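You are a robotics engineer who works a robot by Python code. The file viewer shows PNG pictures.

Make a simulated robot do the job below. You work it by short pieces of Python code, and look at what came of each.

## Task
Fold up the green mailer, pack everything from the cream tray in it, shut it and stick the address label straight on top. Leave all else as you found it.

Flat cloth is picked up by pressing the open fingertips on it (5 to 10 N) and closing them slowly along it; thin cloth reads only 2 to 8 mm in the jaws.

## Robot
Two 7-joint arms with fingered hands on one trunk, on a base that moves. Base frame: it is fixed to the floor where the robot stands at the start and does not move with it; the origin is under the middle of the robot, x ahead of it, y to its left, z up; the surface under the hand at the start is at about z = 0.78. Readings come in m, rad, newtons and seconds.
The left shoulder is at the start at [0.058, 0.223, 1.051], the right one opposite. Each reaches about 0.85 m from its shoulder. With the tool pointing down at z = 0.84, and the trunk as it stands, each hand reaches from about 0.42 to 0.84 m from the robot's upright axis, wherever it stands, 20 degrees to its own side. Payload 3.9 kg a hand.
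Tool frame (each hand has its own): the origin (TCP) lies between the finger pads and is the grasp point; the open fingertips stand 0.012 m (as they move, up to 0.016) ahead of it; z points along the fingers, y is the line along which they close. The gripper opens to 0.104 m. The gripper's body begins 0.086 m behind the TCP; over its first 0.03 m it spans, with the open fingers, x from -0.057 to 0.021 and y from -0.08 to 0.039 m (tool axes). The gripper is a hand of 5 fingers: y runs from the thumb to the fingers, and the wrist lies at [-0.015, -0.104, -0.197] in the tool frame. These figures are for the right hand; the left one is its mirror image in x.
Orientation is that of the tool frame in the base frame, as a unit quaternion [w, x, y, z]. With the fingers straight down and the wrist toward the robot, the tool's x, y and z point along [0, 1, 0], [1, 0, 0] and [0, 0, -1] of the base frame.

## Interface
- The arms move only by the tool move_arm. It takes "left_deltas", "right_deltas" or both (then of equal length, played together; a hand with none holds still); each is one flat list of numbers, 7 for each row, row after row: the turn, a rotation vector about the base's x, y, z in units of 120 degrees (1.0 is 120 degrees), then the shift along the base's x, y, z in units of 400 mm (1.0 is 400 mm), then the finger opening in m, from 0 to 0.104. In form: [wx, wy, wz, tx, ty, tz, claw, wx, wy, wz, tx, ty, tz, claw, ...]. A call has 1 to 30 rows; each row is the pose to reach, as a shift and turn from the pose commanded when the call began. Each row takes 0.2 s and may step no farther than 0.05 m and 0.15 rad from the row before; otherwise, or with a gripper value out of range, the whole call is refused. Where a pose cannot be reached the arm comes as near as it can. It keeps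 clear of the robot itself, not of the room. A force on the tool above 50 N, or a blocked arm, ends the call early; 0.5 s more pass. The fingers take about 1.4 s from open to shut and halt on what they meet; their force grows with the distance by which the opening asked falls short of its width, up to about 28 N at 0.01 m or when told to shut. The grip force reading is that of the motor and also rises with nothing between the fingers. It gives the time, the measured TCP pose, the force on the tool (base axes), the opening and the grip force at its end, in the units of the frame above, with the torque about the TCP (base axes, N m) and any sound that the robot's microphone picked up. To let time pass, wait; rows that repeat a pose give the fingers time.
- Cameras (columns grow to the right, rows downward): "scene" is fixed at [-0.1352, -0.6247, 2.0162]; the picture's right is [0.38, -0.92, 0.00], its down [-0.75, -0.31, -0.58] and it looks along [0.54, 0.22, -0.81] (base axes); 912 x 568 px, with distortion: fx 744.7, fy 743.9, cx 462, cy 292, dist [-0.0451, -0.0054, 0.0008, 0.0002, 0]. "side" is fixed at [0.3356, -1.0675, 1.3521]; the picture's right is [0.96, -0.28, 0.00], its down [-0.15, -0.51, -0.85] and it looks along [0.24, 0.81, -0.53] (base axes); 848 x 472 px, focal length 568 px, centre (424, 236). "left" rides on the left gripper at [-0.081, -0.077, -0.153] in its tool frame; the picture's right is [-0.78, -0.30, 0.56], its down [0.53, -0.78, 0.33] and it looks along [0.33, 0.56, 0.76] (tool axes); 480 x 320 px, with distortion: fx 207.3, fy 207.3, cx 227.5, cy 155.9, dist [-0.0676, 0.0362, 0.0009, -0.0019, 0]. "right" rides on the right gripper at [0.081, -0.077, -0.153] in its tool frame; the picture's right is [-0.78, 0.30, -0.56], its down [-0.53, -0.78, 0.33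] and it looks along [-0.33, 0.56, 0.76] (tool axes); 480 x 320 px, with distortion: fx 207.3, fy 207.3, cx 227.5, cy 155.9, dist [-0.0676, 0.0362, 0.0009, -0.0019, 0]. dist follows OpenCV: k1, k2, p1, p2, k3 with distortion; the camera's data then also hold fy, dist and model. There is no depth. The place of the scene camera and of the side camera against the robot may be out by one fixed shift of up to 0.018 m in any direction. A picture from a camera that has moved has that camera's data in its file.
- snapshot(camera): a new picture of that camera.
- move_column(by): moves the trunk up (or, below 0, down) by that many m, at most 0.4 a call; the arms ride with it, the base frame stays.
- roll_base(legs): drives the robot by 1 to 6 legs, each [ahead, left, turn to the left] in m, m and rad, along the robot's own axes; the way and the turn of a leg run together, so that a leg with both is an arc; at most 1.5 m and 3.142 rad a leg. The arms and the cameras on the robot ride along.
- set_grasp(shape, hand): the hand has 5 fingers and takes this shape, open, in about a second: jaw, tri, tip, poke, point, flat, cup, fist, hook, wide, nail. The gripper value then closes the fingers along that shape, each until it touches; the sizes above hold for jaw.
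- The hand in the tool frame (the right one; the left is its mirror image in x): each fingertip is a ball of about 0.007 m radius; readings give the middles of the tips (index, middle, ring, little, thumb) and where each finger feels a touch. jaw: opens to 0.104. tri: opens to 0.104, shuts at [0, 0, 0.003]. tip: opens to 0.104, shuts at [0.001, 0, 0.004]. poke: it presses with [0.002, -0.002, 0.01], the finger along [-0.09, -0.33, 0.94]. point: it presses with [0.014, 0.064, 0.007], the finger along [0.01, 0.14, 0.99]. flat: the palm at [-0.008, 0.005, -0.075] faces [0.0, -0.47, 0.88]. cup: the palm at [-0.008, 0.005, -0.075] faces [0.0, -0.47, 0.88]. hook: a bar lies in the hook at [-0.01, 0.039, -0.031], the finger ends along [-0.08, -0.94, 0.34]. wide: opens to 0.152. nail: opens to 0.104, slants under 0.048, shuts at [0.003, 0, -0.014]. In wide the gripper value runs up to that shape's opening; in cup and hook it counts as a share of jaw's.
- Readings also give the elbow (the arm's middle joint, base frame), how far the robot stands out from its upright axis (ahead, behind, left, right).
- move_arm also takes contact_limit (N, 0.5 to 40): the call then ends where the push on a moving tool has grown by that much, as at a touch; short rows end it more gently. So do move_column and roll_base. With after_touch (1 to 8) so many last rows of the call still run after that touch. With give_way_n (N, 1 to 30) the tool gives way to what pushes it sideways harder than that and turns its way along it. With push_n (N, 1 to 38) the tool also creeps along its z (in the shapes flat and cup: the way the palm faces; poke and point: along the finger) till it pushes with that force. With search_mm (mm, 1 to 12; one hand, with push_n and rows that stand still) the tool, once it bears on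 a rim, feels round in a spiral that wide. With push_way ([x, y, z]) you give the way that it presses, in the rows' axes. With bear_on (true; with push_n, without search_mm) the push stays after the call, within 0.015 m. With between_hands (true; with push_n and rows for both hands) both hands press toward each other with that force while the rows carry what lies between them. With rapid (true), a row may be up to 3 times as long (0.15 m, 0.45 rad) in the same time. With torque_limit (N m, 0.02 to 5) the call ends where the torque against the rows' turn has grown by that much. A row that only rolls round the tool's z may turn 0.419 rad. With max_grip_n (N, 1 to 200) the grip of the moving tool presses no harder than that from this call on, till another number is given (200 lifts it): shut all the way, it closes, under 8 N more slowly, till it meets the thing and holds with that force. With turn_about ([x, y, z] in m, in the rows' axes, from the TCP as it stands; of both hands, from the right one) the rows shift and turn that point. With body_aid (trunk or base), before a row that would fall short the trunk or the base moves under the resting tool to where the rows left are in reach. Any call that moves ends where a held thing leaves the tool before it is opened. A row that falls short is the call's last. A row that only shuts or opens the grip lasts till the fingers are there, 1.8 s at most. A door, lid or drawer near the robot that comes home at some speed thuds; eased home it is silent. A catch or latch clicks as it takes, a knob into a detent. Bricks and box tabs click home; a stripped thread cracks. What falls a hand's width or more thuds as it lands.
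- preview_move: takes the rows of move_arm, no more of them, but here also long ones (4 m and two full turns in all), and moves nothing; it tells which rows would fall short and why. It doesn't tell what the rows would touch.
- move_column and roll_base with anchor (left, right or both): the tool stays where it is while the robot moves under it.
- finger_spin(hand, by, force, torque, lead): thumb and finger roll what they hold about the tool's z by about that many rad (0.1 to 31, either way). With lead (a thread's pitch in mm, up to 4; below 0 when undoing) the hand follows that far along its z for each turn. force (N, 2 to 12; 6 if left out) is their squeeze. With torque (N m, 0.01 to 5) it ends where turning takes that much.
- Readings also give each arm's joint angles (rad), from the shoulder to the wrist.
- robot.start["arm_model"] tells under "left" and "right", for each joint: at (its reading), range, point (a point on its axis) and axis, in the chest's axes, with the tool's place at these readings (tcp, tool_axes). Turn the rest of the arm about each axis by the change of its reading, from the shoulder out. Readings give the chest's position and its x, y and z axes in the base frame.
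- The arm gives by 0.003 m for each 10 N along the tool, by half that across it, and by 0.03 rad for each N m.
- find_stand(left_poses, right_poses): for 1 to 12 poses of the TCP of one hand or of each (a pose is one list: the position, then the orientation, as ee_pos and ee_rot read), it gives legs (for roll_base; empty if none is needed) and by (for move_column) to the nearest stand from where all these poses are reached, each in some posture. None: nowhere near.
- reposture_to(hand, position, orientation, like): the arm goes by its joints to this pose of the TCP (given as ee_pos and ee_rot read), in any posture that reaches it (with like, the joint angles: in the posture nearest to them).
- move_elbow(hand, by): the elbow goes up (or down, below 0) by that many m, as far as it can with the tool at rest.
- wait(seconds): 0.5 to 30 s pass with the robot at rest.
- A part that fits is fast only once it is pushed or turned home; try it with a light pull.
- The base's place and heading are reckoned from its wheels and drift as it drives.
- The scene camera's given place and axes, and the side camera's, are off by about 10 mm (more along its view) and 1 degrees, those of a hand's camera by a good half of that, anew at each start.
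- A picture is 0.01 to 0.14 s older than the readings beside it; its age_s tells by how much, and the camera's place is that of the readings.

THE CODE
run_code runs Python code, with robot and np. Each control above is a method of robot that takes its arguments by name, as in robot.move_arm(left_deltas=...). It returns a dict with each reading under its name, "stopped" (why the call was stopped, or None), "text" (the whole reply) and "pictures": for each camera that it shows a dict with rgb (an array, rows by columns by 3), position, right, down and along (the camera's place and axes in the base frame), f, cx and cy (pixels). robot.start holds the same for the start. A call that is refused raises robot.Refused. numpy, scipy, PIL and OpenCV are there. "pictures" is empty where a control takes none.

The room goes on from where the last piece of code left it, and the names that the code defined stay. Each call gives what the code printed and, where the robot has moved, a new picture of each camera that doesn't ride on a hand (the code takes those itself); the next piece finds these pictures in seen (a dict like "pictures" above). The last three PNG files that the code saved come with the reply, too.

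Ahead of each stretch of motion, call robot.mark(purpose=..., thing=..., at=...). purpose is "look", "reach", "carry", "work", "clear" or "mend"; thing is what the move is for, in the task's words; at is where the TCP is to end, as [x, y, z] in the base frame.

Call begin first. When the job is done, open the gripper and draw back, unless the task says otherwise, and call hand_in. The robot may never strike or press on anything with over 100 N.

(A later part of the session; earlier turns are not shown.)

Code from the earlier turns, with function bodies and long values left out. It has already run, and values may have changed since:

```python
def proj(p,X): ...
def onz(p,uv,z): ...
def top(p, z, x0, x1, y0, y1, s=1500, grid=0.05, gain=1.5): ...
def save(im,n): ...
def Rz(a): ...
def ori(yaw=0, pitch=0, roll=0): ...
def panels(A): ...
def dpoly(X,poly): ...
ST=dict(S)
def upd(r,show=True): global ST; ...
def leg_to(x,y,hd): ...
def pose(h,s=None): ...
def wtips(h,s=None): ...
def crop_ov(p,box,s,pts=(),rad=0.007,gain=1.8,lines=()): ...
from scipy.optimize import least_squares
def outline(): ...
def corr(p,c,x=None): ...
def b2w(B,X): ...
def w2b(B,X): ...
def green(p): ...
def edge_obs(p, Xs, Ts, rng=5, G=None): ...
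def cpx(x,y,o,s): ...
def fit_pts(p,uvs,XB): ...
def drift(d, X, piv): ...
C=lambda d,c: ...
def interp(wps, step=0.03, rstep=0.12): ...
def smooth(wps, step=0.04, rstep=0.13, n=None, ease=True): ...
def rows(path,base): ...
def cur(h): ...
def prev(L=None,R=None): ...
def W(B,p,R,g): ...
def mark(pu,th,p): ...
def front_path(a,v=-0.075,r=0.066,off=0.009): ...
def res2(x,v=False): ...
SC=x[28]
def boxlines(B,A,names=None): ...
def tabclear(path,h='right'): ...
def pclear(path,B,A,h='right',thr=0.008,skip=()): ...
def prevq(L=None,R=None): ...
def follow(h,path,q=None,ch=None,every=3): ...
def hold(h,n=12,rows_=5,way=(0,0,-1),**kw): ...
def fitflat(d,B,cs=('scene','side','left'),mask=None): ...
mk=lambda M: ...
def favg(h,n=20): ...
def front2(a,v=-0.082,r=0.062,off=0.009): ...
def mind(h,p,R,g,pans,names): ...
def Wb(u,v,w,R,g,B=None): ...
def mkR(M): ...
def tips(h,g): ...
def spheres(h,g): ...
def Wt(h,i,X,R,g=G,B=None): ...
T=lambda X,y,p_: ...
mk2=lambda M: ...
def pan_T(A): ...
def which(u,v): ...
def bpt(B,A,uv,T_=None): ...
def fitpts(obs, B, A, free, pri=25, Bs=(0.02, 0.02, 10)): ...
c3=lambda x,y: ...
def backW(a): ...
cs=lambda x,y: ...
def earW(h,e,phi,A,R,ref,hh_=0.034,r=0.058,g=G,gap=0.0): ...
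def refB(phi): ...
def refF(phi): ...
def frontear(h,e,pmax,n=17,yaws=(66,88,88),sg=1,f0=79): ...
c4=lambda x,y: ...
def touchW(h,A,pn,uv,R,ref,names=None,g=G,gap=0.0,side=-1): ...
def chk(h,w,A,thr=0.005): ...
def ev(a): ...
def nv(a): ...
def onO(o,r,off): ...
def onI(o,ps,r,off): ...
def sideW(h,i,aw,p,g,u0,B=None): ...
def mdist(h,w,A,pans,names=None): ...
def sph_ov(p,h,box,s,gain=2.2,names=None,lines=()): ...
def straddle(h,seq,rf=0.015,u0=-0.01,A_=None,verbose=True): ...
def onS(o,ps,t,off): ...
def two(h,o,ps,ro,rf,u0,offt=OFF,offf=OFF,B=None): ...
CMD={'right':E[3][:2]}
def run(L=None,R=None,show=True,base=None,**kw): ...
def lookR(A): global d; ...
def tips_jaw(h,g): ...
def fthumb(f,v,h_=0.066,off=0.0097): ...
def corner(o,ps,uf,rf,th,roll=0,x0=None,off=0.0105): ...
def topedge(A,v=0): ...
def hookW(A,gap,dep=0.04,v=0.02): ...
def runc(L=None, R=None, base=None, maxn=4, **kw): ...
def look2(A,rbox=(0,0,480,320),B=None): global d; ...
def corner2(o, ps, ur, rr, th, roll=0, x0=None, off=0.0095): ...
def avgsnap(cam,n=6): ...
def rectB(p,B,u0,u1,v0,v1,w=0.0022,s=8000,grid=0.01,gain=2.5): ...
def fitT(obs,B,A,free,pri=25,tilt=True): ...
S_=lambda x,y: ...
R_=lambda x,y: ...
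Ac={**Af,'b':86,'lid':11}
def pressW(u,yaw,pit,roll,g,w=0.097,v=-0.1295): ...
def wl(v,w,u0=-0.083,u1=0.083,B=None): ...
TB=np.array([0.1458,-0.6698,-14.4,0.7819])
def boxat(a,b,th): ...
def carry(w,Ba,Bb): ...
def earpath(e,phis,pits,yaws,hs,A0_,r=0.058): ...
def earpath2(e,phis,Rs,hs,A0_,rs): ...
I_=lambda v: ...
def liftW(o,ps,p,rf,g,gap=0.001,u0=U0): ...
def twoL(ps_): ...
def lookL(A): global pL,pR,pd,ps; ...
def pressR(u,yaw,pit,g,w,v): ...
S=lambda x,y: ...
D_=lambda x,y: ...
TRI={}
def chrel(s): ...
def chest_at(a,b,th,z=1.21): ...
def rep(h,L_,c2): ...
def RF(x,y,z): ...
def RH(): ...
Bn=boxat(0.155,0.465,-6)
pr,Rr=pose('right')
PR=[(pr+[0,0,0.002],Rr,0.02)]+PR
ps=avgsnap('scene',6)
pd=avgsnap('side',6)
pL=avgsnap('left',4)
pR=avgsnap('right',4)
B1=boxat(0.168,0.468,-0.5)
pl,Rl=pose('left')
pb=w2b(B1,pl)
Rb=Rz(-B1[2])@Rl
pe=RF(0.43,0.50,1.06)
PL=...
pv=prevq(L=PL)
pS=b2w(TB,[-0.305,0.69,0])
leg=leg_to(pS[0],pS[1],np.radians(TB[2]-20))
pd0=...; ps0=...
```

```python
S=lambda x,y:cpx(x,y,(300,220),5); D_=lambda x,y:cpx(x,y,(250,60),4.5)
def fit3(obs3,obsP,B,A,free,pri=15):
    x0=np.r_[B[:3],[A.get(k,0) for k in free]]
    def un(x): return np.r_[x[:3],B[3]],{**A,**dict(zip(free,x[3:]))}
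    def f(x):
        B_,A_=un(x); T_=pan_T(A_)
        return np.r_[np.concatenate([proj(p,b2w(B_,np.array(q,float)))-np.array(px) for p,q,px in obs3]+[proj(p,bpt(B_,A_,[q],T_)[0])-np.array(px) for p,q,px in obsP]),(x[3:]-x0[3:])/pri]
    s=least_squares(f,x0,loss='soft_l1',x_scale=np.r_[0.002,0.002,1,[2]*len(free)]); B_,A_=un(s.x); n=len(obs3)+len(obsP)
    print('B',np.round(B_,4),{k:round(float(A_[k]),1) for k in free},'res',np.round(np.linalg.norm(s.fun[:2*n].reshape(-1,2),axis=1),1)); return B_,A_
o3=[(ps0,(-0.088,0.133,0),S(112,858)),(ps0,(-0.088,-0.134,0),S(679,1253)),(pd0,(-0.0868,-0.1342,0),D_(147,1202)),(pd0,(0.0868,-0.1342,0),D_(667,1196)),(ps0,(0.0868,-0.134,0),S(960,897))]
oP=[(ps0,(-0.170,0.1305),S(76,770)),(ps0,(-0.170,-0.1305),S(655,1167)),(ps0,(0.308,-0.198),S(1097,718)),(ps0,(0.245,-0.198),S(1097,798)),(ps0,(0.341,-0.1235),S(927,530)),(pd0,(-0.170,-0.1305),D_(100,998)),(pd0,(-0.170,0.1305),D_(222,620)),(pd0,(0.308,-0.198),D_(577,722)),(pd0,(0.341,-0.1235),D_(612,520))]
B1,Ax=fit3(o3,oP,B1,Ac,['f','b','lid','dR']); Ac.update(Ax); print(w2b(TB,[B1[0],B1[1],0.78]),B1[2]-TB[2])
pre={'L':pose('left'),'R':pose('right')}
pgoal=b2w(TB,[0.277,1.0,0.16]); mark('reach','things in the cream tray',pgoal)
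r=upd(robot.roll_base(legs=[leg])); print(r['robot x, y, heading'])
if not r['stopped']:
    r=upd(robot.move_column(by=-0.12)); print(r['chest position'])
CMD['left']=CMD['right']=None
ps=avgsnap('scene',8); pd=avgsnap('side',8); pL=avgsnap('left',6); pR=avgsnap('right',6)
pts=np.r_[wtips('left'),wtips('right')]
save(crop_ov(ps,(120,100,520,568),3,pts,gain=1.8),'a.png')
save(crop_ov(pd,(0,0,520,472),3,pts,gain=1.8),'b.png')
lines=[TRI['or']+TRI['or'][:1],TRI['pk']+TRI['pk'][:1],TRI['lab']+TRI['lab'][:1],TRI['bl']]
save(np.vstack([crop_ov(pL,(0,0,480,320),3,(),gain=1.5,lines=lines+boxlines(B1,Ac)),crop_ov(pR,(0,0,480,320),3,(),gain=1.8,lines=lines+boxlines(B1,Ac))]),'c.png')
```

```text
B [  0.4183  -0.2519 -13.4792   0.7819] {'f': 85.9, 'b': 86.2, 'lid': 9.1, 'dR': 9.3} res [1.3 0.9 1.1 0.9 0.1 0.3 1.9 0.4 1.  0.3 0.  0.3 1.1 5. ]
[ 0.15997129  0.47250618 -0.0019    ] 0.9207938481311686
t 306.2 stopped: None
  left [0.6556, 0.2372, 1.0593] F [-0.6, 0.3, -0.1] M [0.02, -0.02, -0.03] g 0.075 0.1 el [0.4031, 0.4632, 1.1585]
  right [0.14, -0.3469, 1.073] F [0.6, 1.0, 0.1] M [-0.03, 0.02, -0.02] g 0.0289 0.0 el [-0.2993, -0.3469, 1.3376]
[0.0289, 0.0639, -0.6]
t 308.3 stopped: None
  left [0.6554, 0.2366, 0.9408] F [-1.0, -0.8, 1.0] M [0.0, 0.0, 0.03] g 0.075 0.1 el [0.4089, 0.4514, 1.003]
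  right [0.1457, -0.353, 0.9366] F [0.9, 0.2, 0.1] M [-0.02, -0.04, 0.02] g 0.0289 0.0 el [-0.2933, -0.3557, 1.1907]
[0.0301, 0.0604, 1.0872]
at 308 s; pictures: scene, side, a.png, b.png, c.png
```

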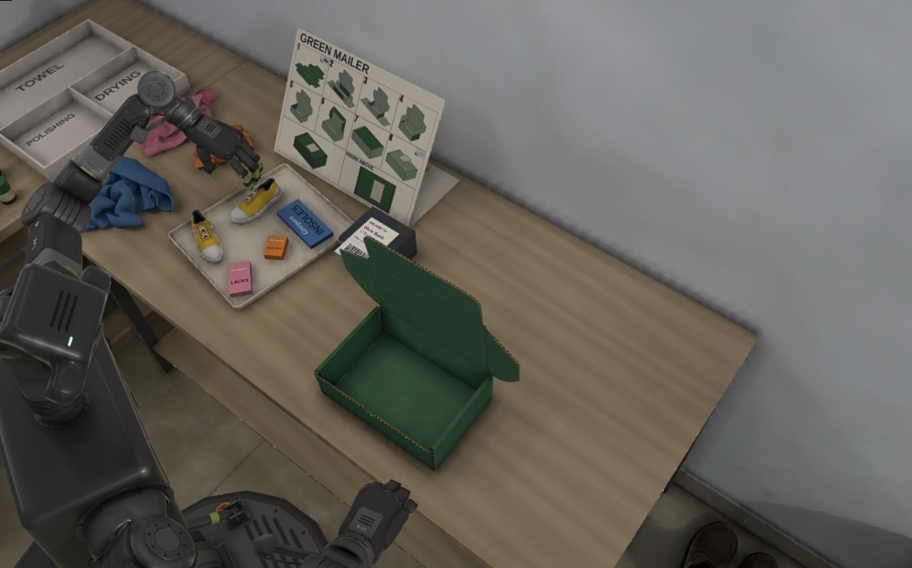

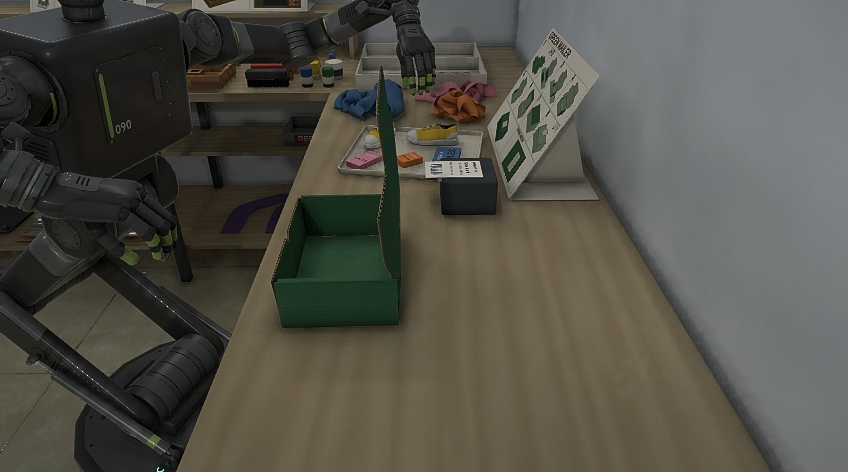

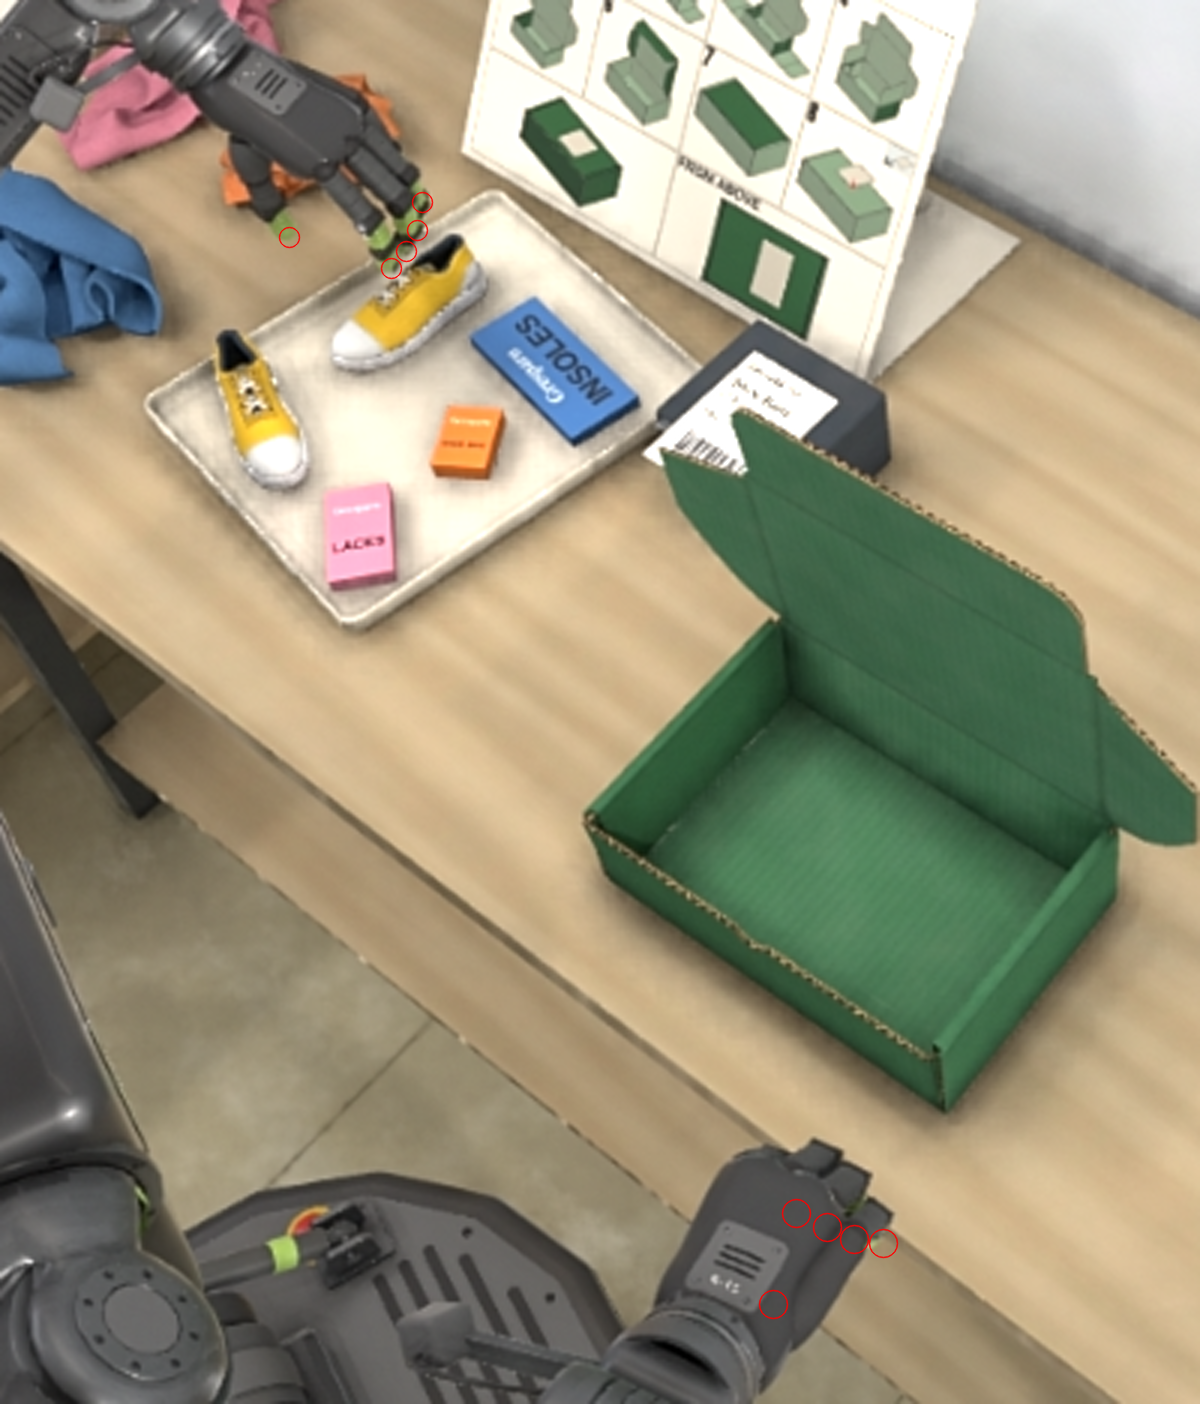

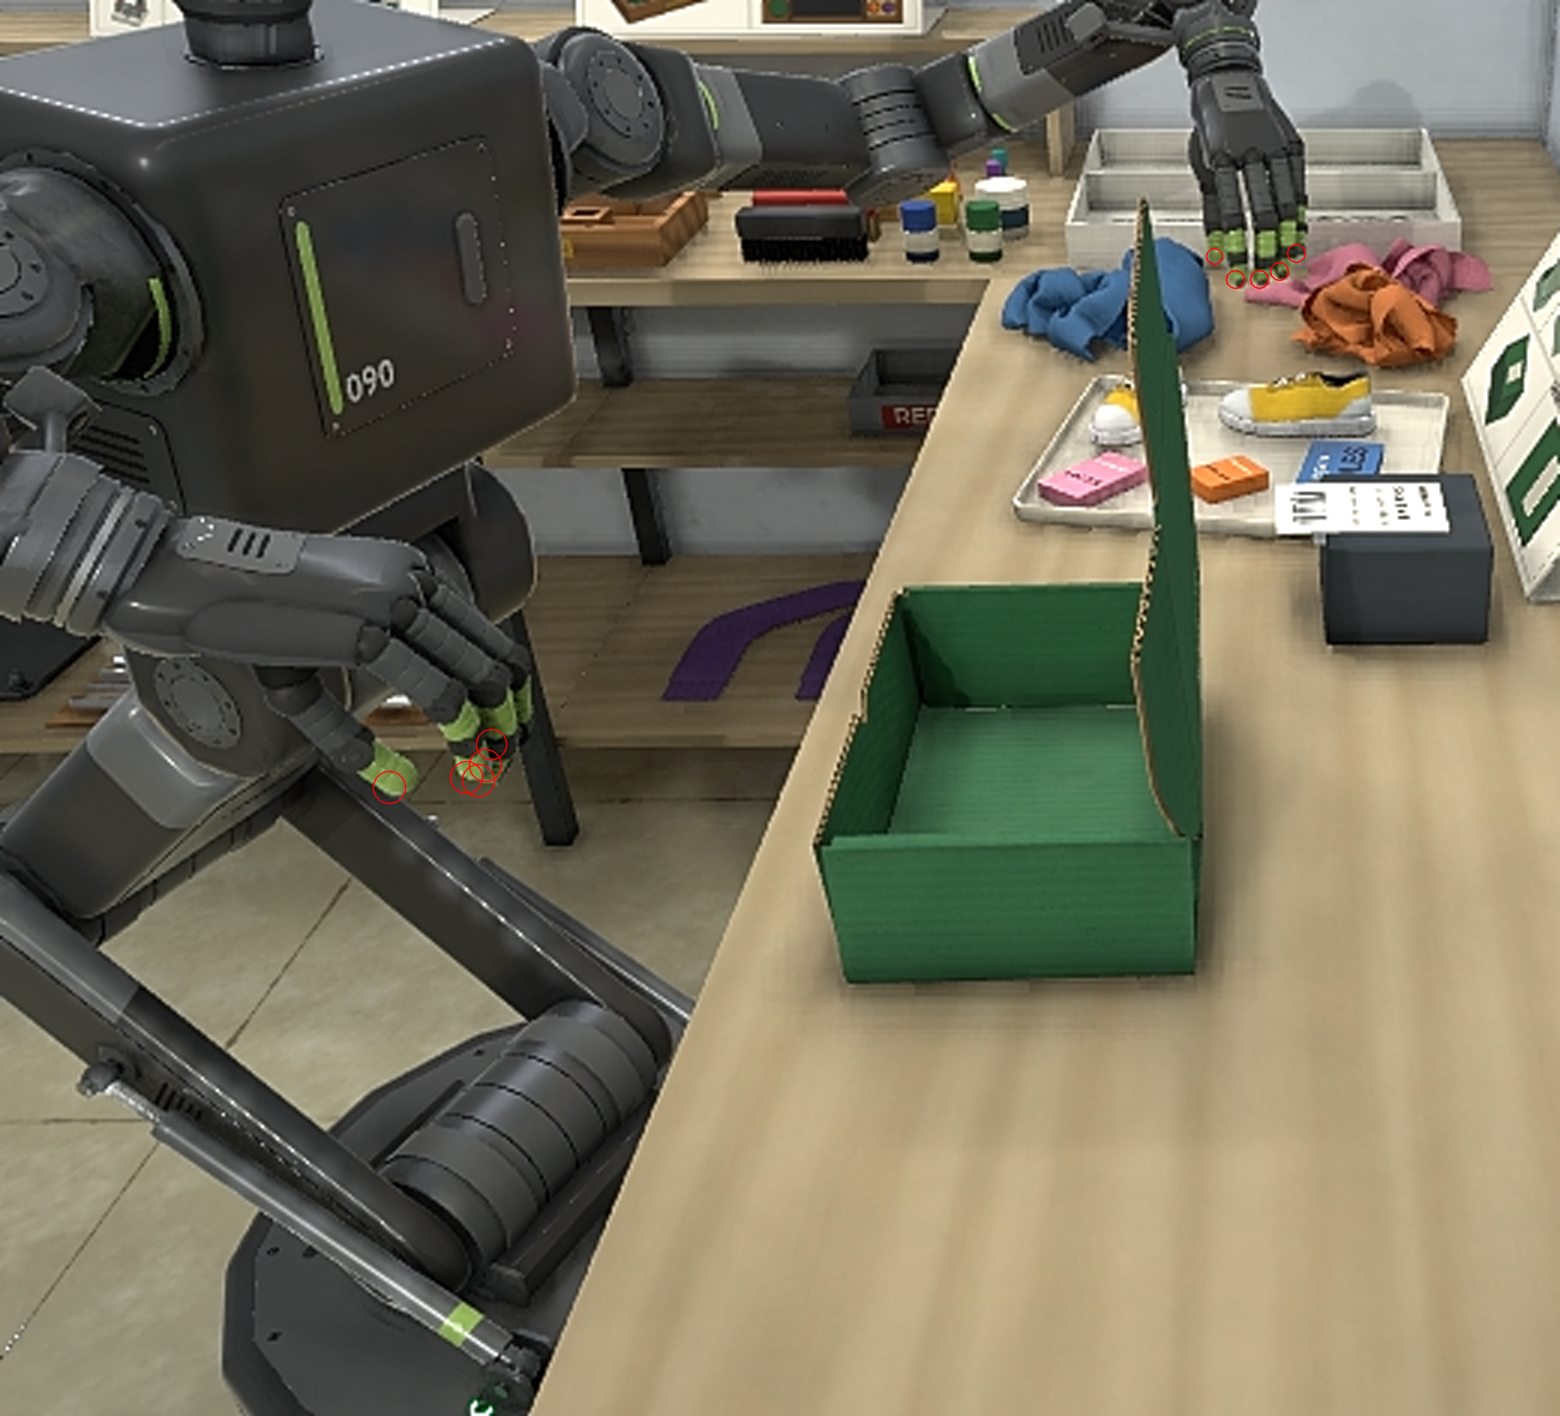

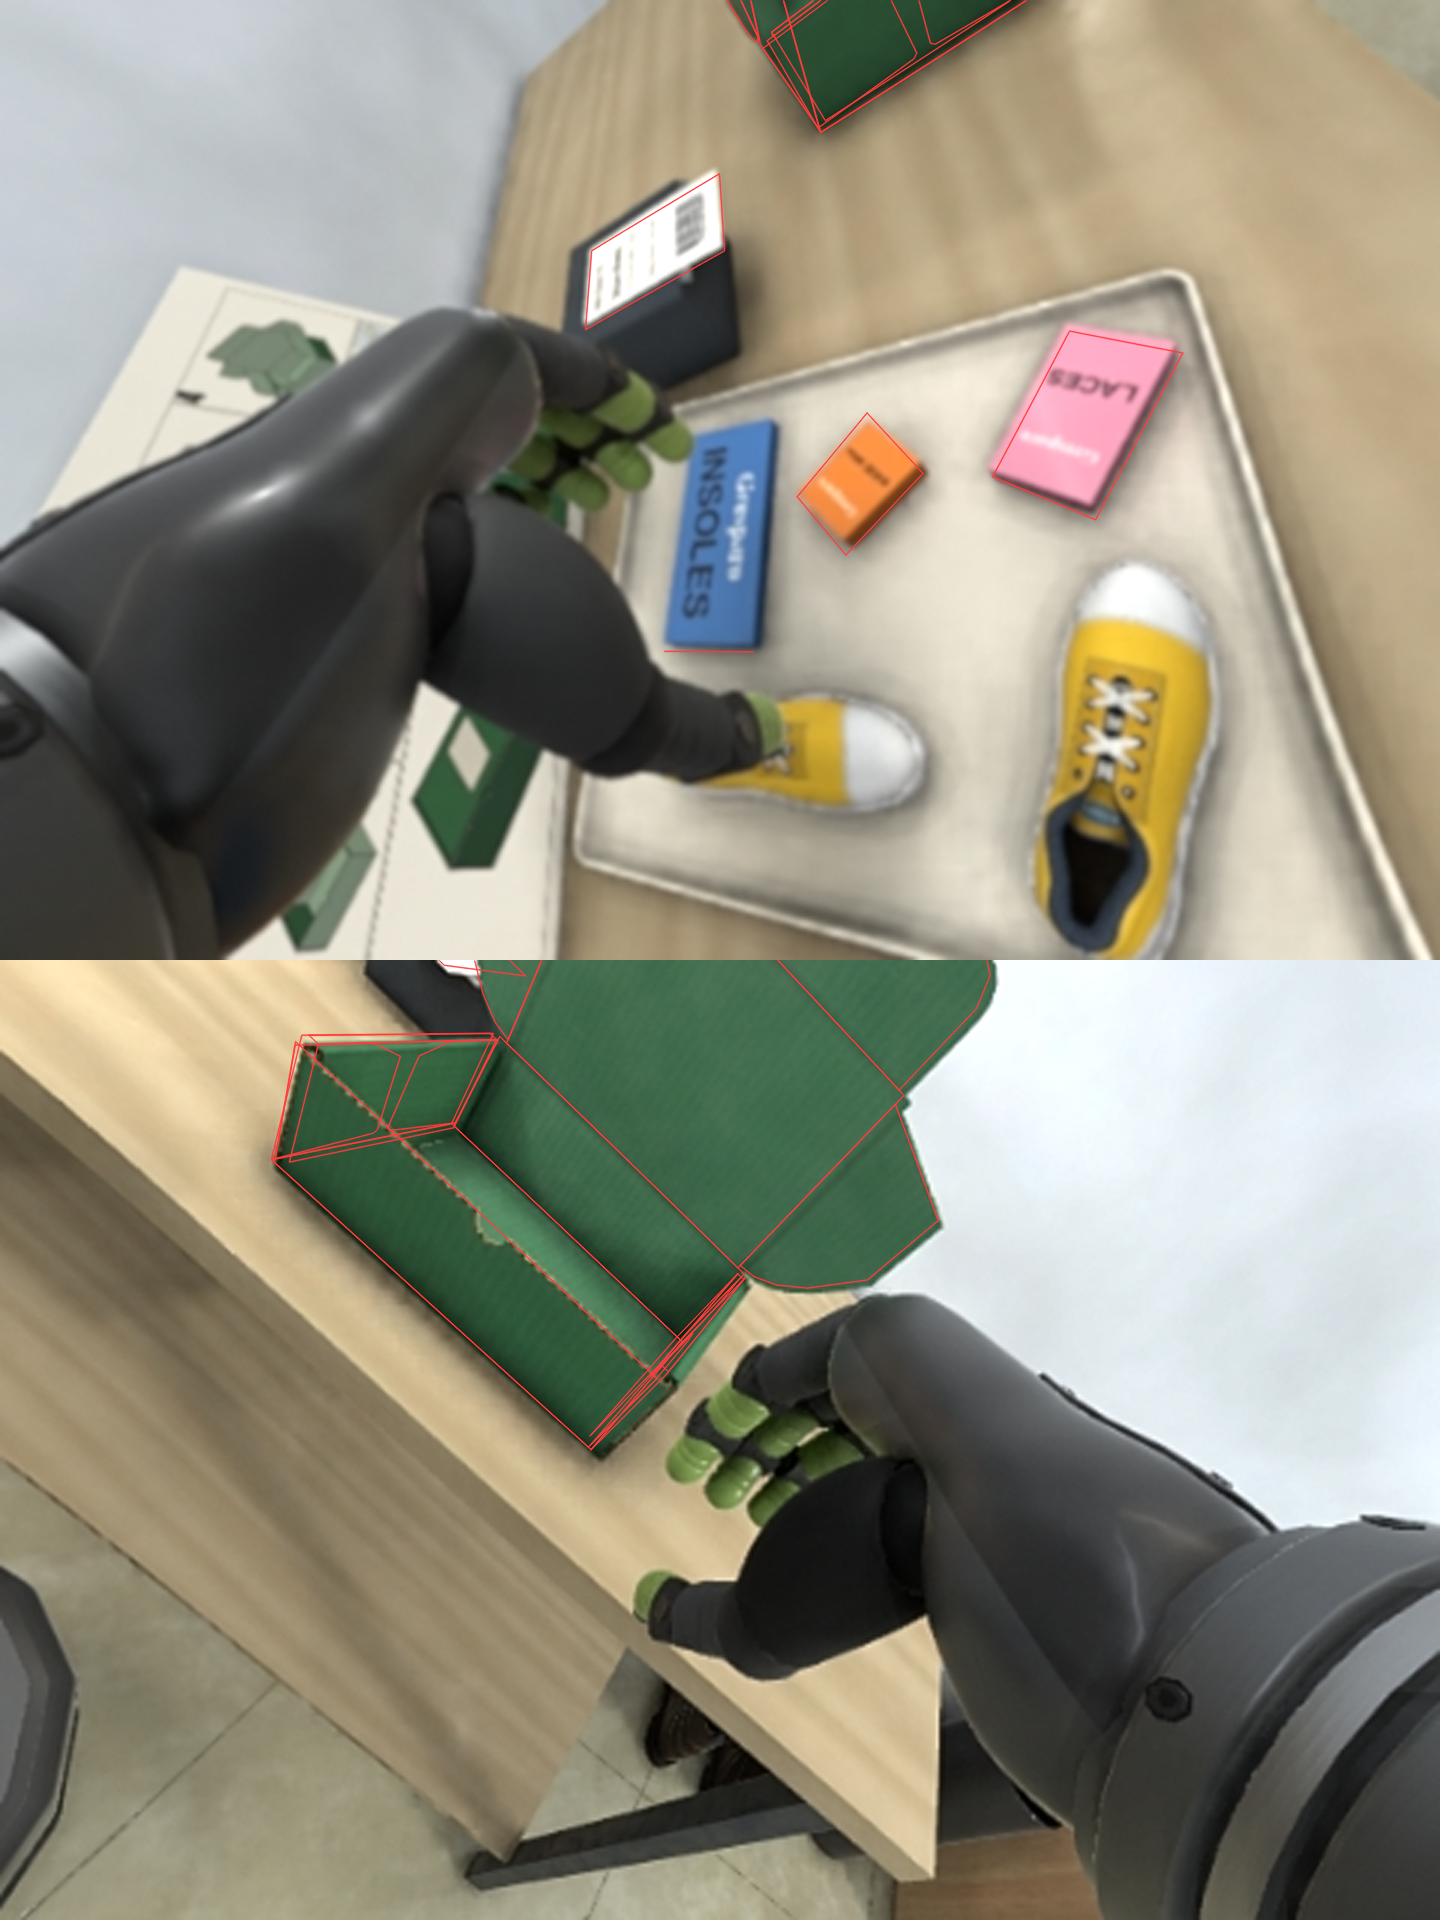

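```python
L_=lambda x,y:cpx(x,y,(0,0),3)
for k,z,pts in [('bl',0.797,[(775,420),(757,646),(665,641)]),('or',0.802,[(868,418),(918,468),(846,540),(799,494)]),('pk',0.799,[(1064,324),(1174,341),(1090,506),(989,469)]),('lab',0.856,[(716,170),(722,247),(586,326),(590,250)])]:
    X=np.array([onz(pL,L_(*p),z) for p in pts]); print(k,np.round(X[:,:2],4).tolist(),'mean',np.round(X.mean(0),4),'sides',np.round(np.linalg.norm(np.diff(np.r_[X,X[:1]],axis=0),axis=1),4),'hd',np.round([np.degrees(np.arctan2(*(b-a)[1::-1])) for a,b in zip(X[:-1],X[1:])],1))
    if k!='bl': print('   tri mean',np.round(np.mean(TRI[k],0),4))
pL0=pL
save(np.hstack([top(pL,0.798,0.46,0.82,0.05,0.40,s=2400,gain=1.3),top(ps,0.798,0.46,0.82,0.05,0.40,s=2400,gain=1.5)]),'a.png')
print(np.round(pL['position'],3))
save(crop_ov(pd,(350,110,480,180),12,(),gain=1.4),'b.png')
```

```text
bl [[0.6577, 0.0873], [0.7143, 0.2073], [0.7691, 0.1797]] mean [0.7137 0.1581 0.797 ] sides [0.1327 0.0614 0.1448] hd [ 64.8 -26.7]
or [[0.6094, 0.1258], [0.6004, 0.1668], [0.6476, 0.1816], [0.6606, 0.1442]] mean [0.6295 0.1546 0.802 ] sides [0.042  0.0495 0.0396 0.0544] hd [102.4  17.4 -70.9]
   tri mean [0.6304 0.1565 0.8019]
pk [[0.5096, 0.1381], [0.4838, 0.1743], [0.5491, 0.2209], [0.5736, 0.1842]] mean [0.529  0.1794 0.799 ] sides [0.0444 0.0802 0.0441 0.0789] hd [125.4  35.5 -56.2]
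   tri mean [0.5298 0.1845 0.7989]
lab [[0.6083, -0.0735], [0.6278, 0.0001], [0.7372, -0.0288], [0.7195, -0.106]] mean [ 0.6732 -0.052   0.856 ] sides [0.0761 0.1131 0.0792 0.1158] hd [  75.1  -14.8 -102.9]
   tri mean [ 0.6727 -0.048   0.8562]
[0.58  0.324 1.08 ]
at 308 s; pictures: a.png, b.png
```

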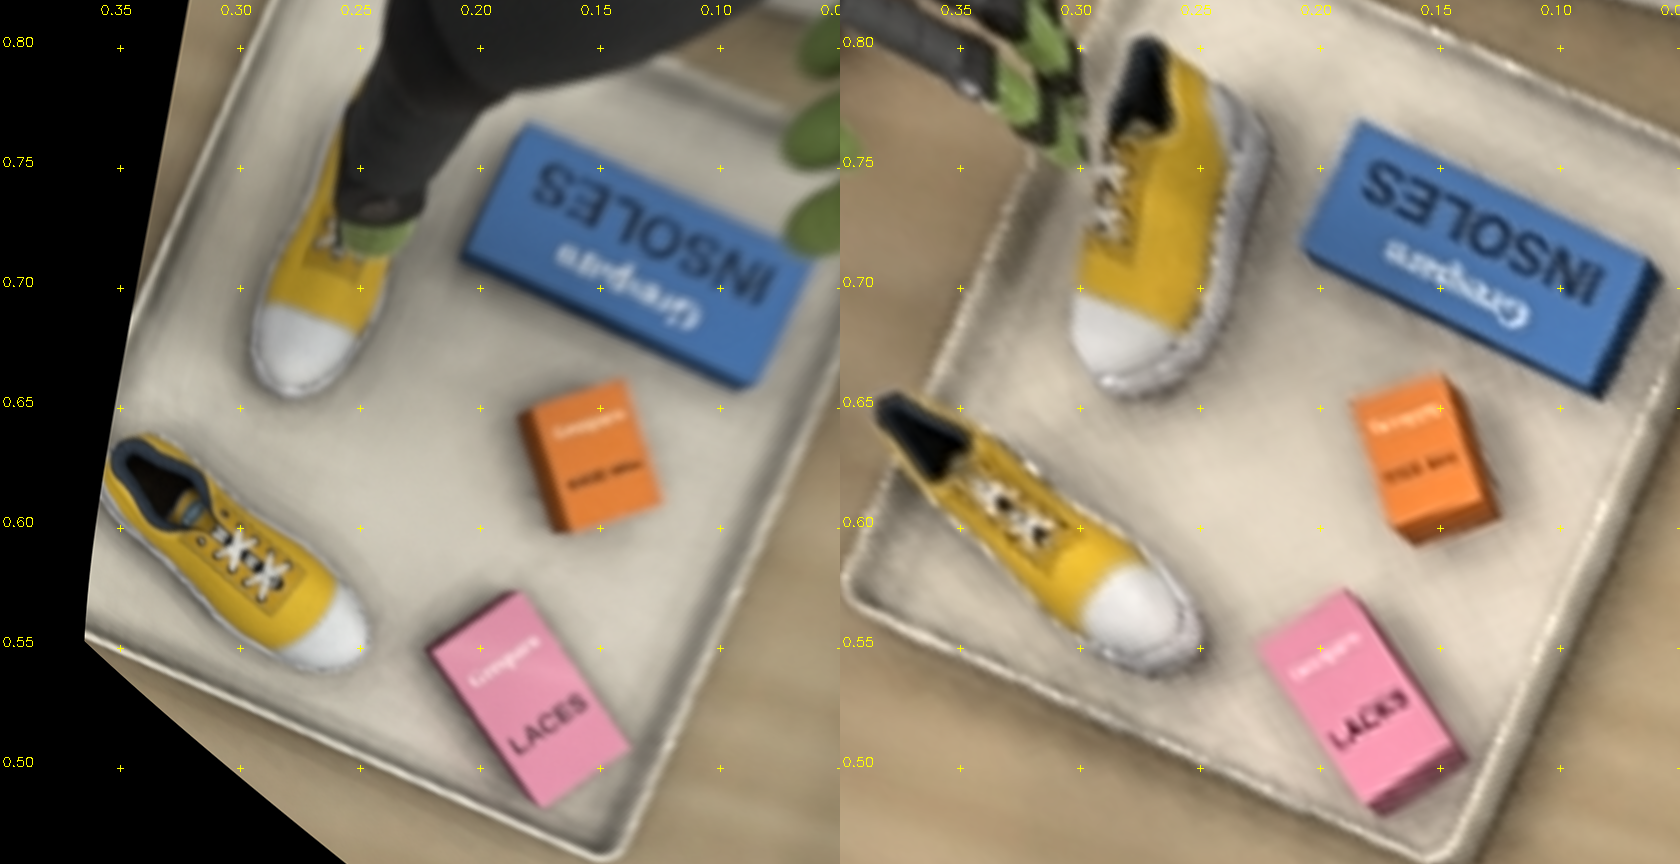

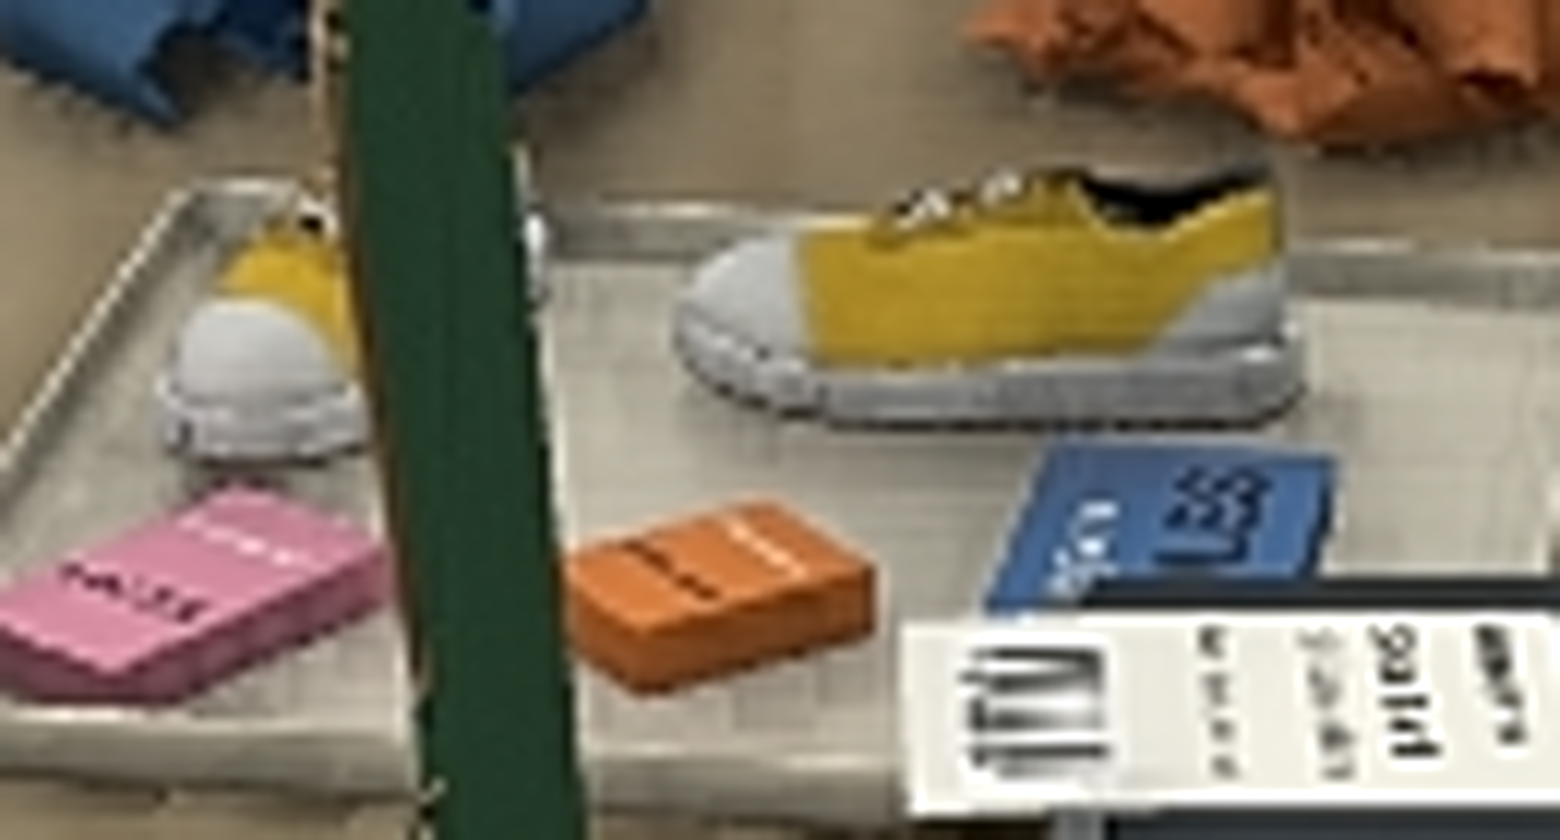

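```python
print(ST['left_fingertips'])
DR=np.array([0.0,-0.003,0]); B1[:2]+=DR[:2]
def P3(x,y,z): return np.array([x,y,z],float)
def xdir(yaw): return Rz(yaw)@np.array([0,1.,0])
def pickpose(c,yaw,sh,z,g,pit=0,roll=0): return (P3(c[0],c[1],z)+xdir(yaw)*sh,ori(yaw,pit,roll),g)
wg=pickpose((0.7136,0.1343),-25.2,0.008,0.792,0.078)
wh=(wg[0]+[0,0,0.024],wg[1],wg[2])
P=smooth([cur('left'),(wg[0]+[-0.01,0.012,0.085],ori(-33,1),0.078),wh])
pv=prevq(L=P+[wg]); print(pv)
if 'every row' in pv:
    mark('reach','INSOLES pack',wg[0]+[0,0,0.006])
    r=run(L=P)
    pL=avgsnap('left',3); print(ST['left_fingertips'])
    r=run(L=interp([wh,wg],step=0.008),base='cmd',contact_limit=3)
    pL2=avgsnap('left',3)
    save(np.hstack([crop_ov(pL,(100,60,400,320),3,wtips('left'),gain=1.5),crop_ov(pL2,(100,60,400,320),3,wtips('left'),gain=1.5)]),'a.png')
    print(np.round(wtips('left'),4))
```

```text
[[-0.0074, 0.0441, 0.0029], [0.0114, 0.0436, 0.0042], [0.0277, 0.0447, -0.0003], [0.0419, 0.0441, -0.0127], [-0.0002, -0.0446, 0.003]]
every row is in reach
t 311.0 stopped: None
  left [0.717, 0.1384, 0.8118] F [-0.8, -0.4, 0.6] M [-0.03, -0.01, 0.0] g 0.0785 0.2 el [0.423, 0.4049, 0.9436]
  right [0.1463, -0.3536, 0.9355] F [0.2, -0.2, 0.2] M [-0.02, -0.01, 0.02] g 0.0289 0.1 el [-0.2954, -0.3553, 1.1886]
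  | left joints allow a turn about the tool's z of: [2.094, -2.967]
[[-0.0064, 0.0457, 0.0037], [0.0113, 0.0462, 0.0035], [0.0291, 0.0464, 0.0001], [0.043, 0.0459, -0.0139], [-0.0001, -0.0466, 0.0022]]
t 312.6 stopped: stopped in row 3 (left hand): the force on the tool changed by as much as was asked; the commanded pose now lies on the row's line, as far along as the tool got
  left [0.7182, 0.1405, 0.7959] F [0.6, 0.4, 1.7] M [0.0, -0.09, -0.01] g 0.0786 0.1 el [0.4165, 0.4054, 0.9337]
  right [0.1463, -0.3534, 0.9353] F [-0.8, -0.5, -0.3] M [-0.04, -0.01, -0.05] g 0.0289 0.0 el [-0.2954, -0.3553, 1.1886]
  | left_touch: [-, [0.0095, 0.0474, 0.0117], -, -, -]
  | left joints allow a turn about the tool's z of: [2.094, -1.396]
  | stopped in row 3 (left hand): the force on the tool changed by as much as was asked; the commanded pose now lies on the row's line, as far along as the tool got
[[0.7568 0.1152 0.7922]
 [0.7648 0.131  0.7924]
 [0.7726 0.147  0.7958]
 [0.7781 0.1597 0.8098]
 [0.676  0.1603 0.7937]]
at 313 s; pictures: scene, side, a.png
```

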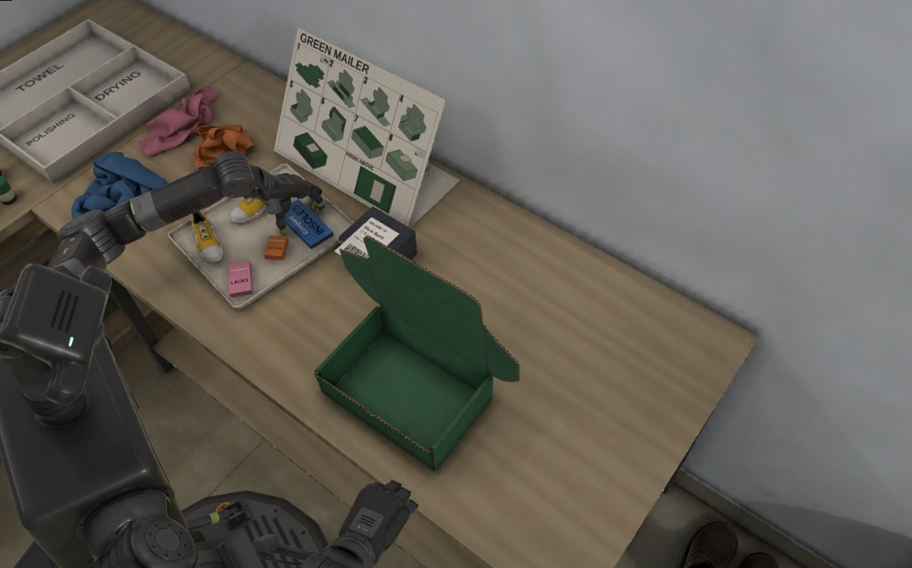

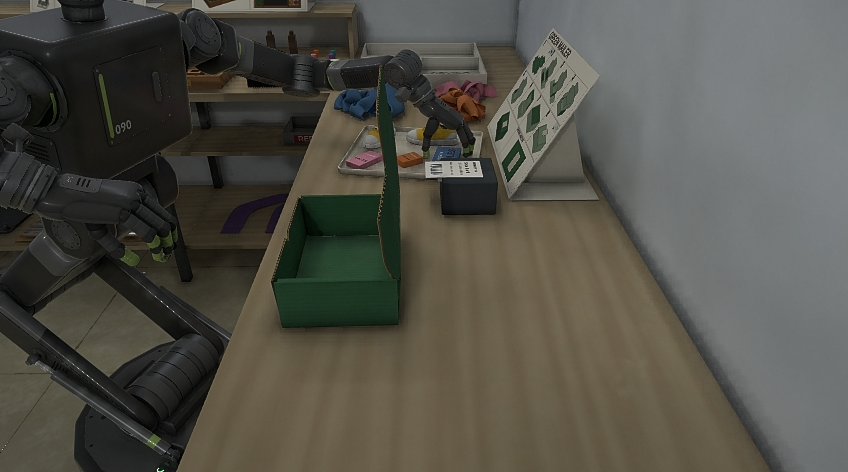

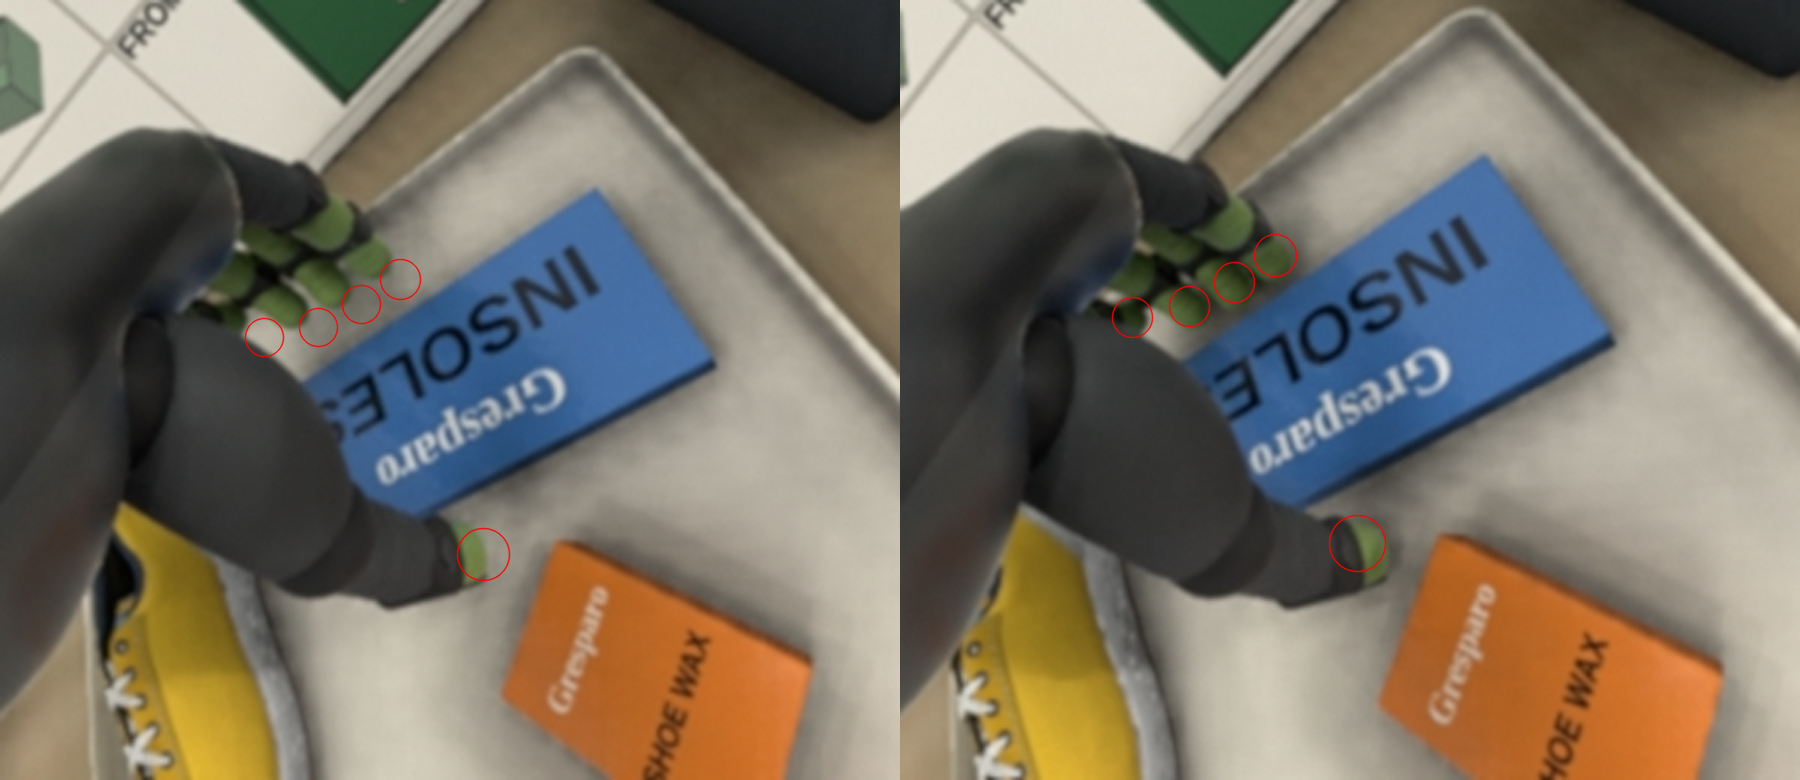

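```python
def itemclear(w,half,off,A):
    # box-shaped load: half sizes in tool axes, centre offset in tool axes
    g_=np.array([[x,y,z] for x in np.linspace(-1,1,7) for y in (-1,0,1) for z in (-1,1)])*half+off
    X=w2b(B1,w[0]+g_@w[1].T); return sorted((round(dpoly(X,poly*SC).min()*1000),k) for k,poly in panels(A).items() if k!='floor')[0]
def grip(gv,n=12,dz=0.0005):
    p,R=pose('left'); r=run(L=[(p+[0,0,dz],R,gv)],max_grip_n=n); CMD['left']=None; return r
r=grip(0.04,12)
gb=0.04; pl,Rl=pose('left'); pb=w2b(B1,pl); print(np.round(pb,3))
Rpl=ori(-90,0)
hov=Wb(0.016,-0.056,0.032,Rpl,gb)
P=smooth([(pl,Rl,gb),(pl+[-0.002,0,0.045],Rl,gb),Wb(0.15,0.43,0.125,ori(-28,0),gb),Wb(0.025,0.30,0.15,ori(-55,0),gb),Wb(-0.005,0.12,0.145,ori(-80,0),gb),Wb(0.002,-0.035,0.125,Rpl,gb),Wb(0.01,-0.056,0.075,Rpl,gb),hov],step=0.036)
for w in P: print(np.round(w2b(B1,w[0]),3),chk('left',(w[0],w[1],0.06),Ac,0.012)[:3],itemclear(w,np.array([0.067,0.031,0.006]),np.array([-0.008,0,0.005]),Ac))
print(len(P),prevq(L=P))
```

```text
t 314.6 stopped: None
  left [0.7174, 0.1418, 0.7974] F [0.3, -0.1, 0.4] M [0.03, -0.02, 0.01] g 0.0523 11.8 el [0.4164, 0.4082, 0.9377]
  right [0.1463, -0.3536, 0.9354] F [-0.1, 0.4, -0.2] M [0.01, -0.01, 0.02] g 0.0289 0.1 el [-0.2954, -0.3553, 1.1886]
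  | left_touch: [[-0.0054, 0.0291, 0.0042], [0.0112, 0.0275, 0.0045], [0.0265, 0.028, 0.0003], -, [0.0, -0.0306, 0.0032]]
  | left joints allow a turn about the tool's z of: [2.094, -1.396]
[0.198 0.456 0.015]
[0.198 0.455 0.043] [] (231, 'dL')
[0.195 0.454 0.069] [] (219, 'dL')
[0.179 0.447 0.099] [] (200, 'dL')
[0.156 0.434 0.122] [] (172, 'dL')
[0.132 0.418 0.131] [] (146, 'dL')
[0.104 0.394 0.139] [] (120, 'dL')
[0.073 0.365 0.145] [] (101, 'dL')
[0.045 0.332 0.149] [] (98, 'dL')
[0.025 0.299 0.15 ] [] (87, 'dL')
[0.012 0.263 0.15 ] [] (63, 'dL')
[0.003 0.222 0.149] [] (26, 'dL')
[-0.002  0.178  0.147] [] (21, 'dL')
[-0.005  0.136  0.146] [] (26, 'dL')
[-0.005  0.095  0.144] [] (28, 'lid')
[-0.005  0.051  0.141] [] (29, 'lid')
[-0.003  0.01   0.136] [] (29, 'lid')
[-0.    -0.022  0.13 ] [(10, 'tuck', 'wrist')] (27, 'lid')
[ 0.004 -0.042  0.119] [(5, 'tuck', 'wrist')] (25, 'lid')
[ 0.009 -0.054  0.087] [(4, 'tuck', 'wrist')] (23, 'b')
[ 0.012 -0.056  0.058] [(5, 'tuck', 'wrist'), (6, 'lid', 'wrist')] (18, 'b')
[ 0.016 -0.056  0.032] [(4, 'lid', 'wrist'), (8, 'tuck', 'wrist')] (12, 'b')
21 every row is in reach
at 315 s; pictures: scene, side
```

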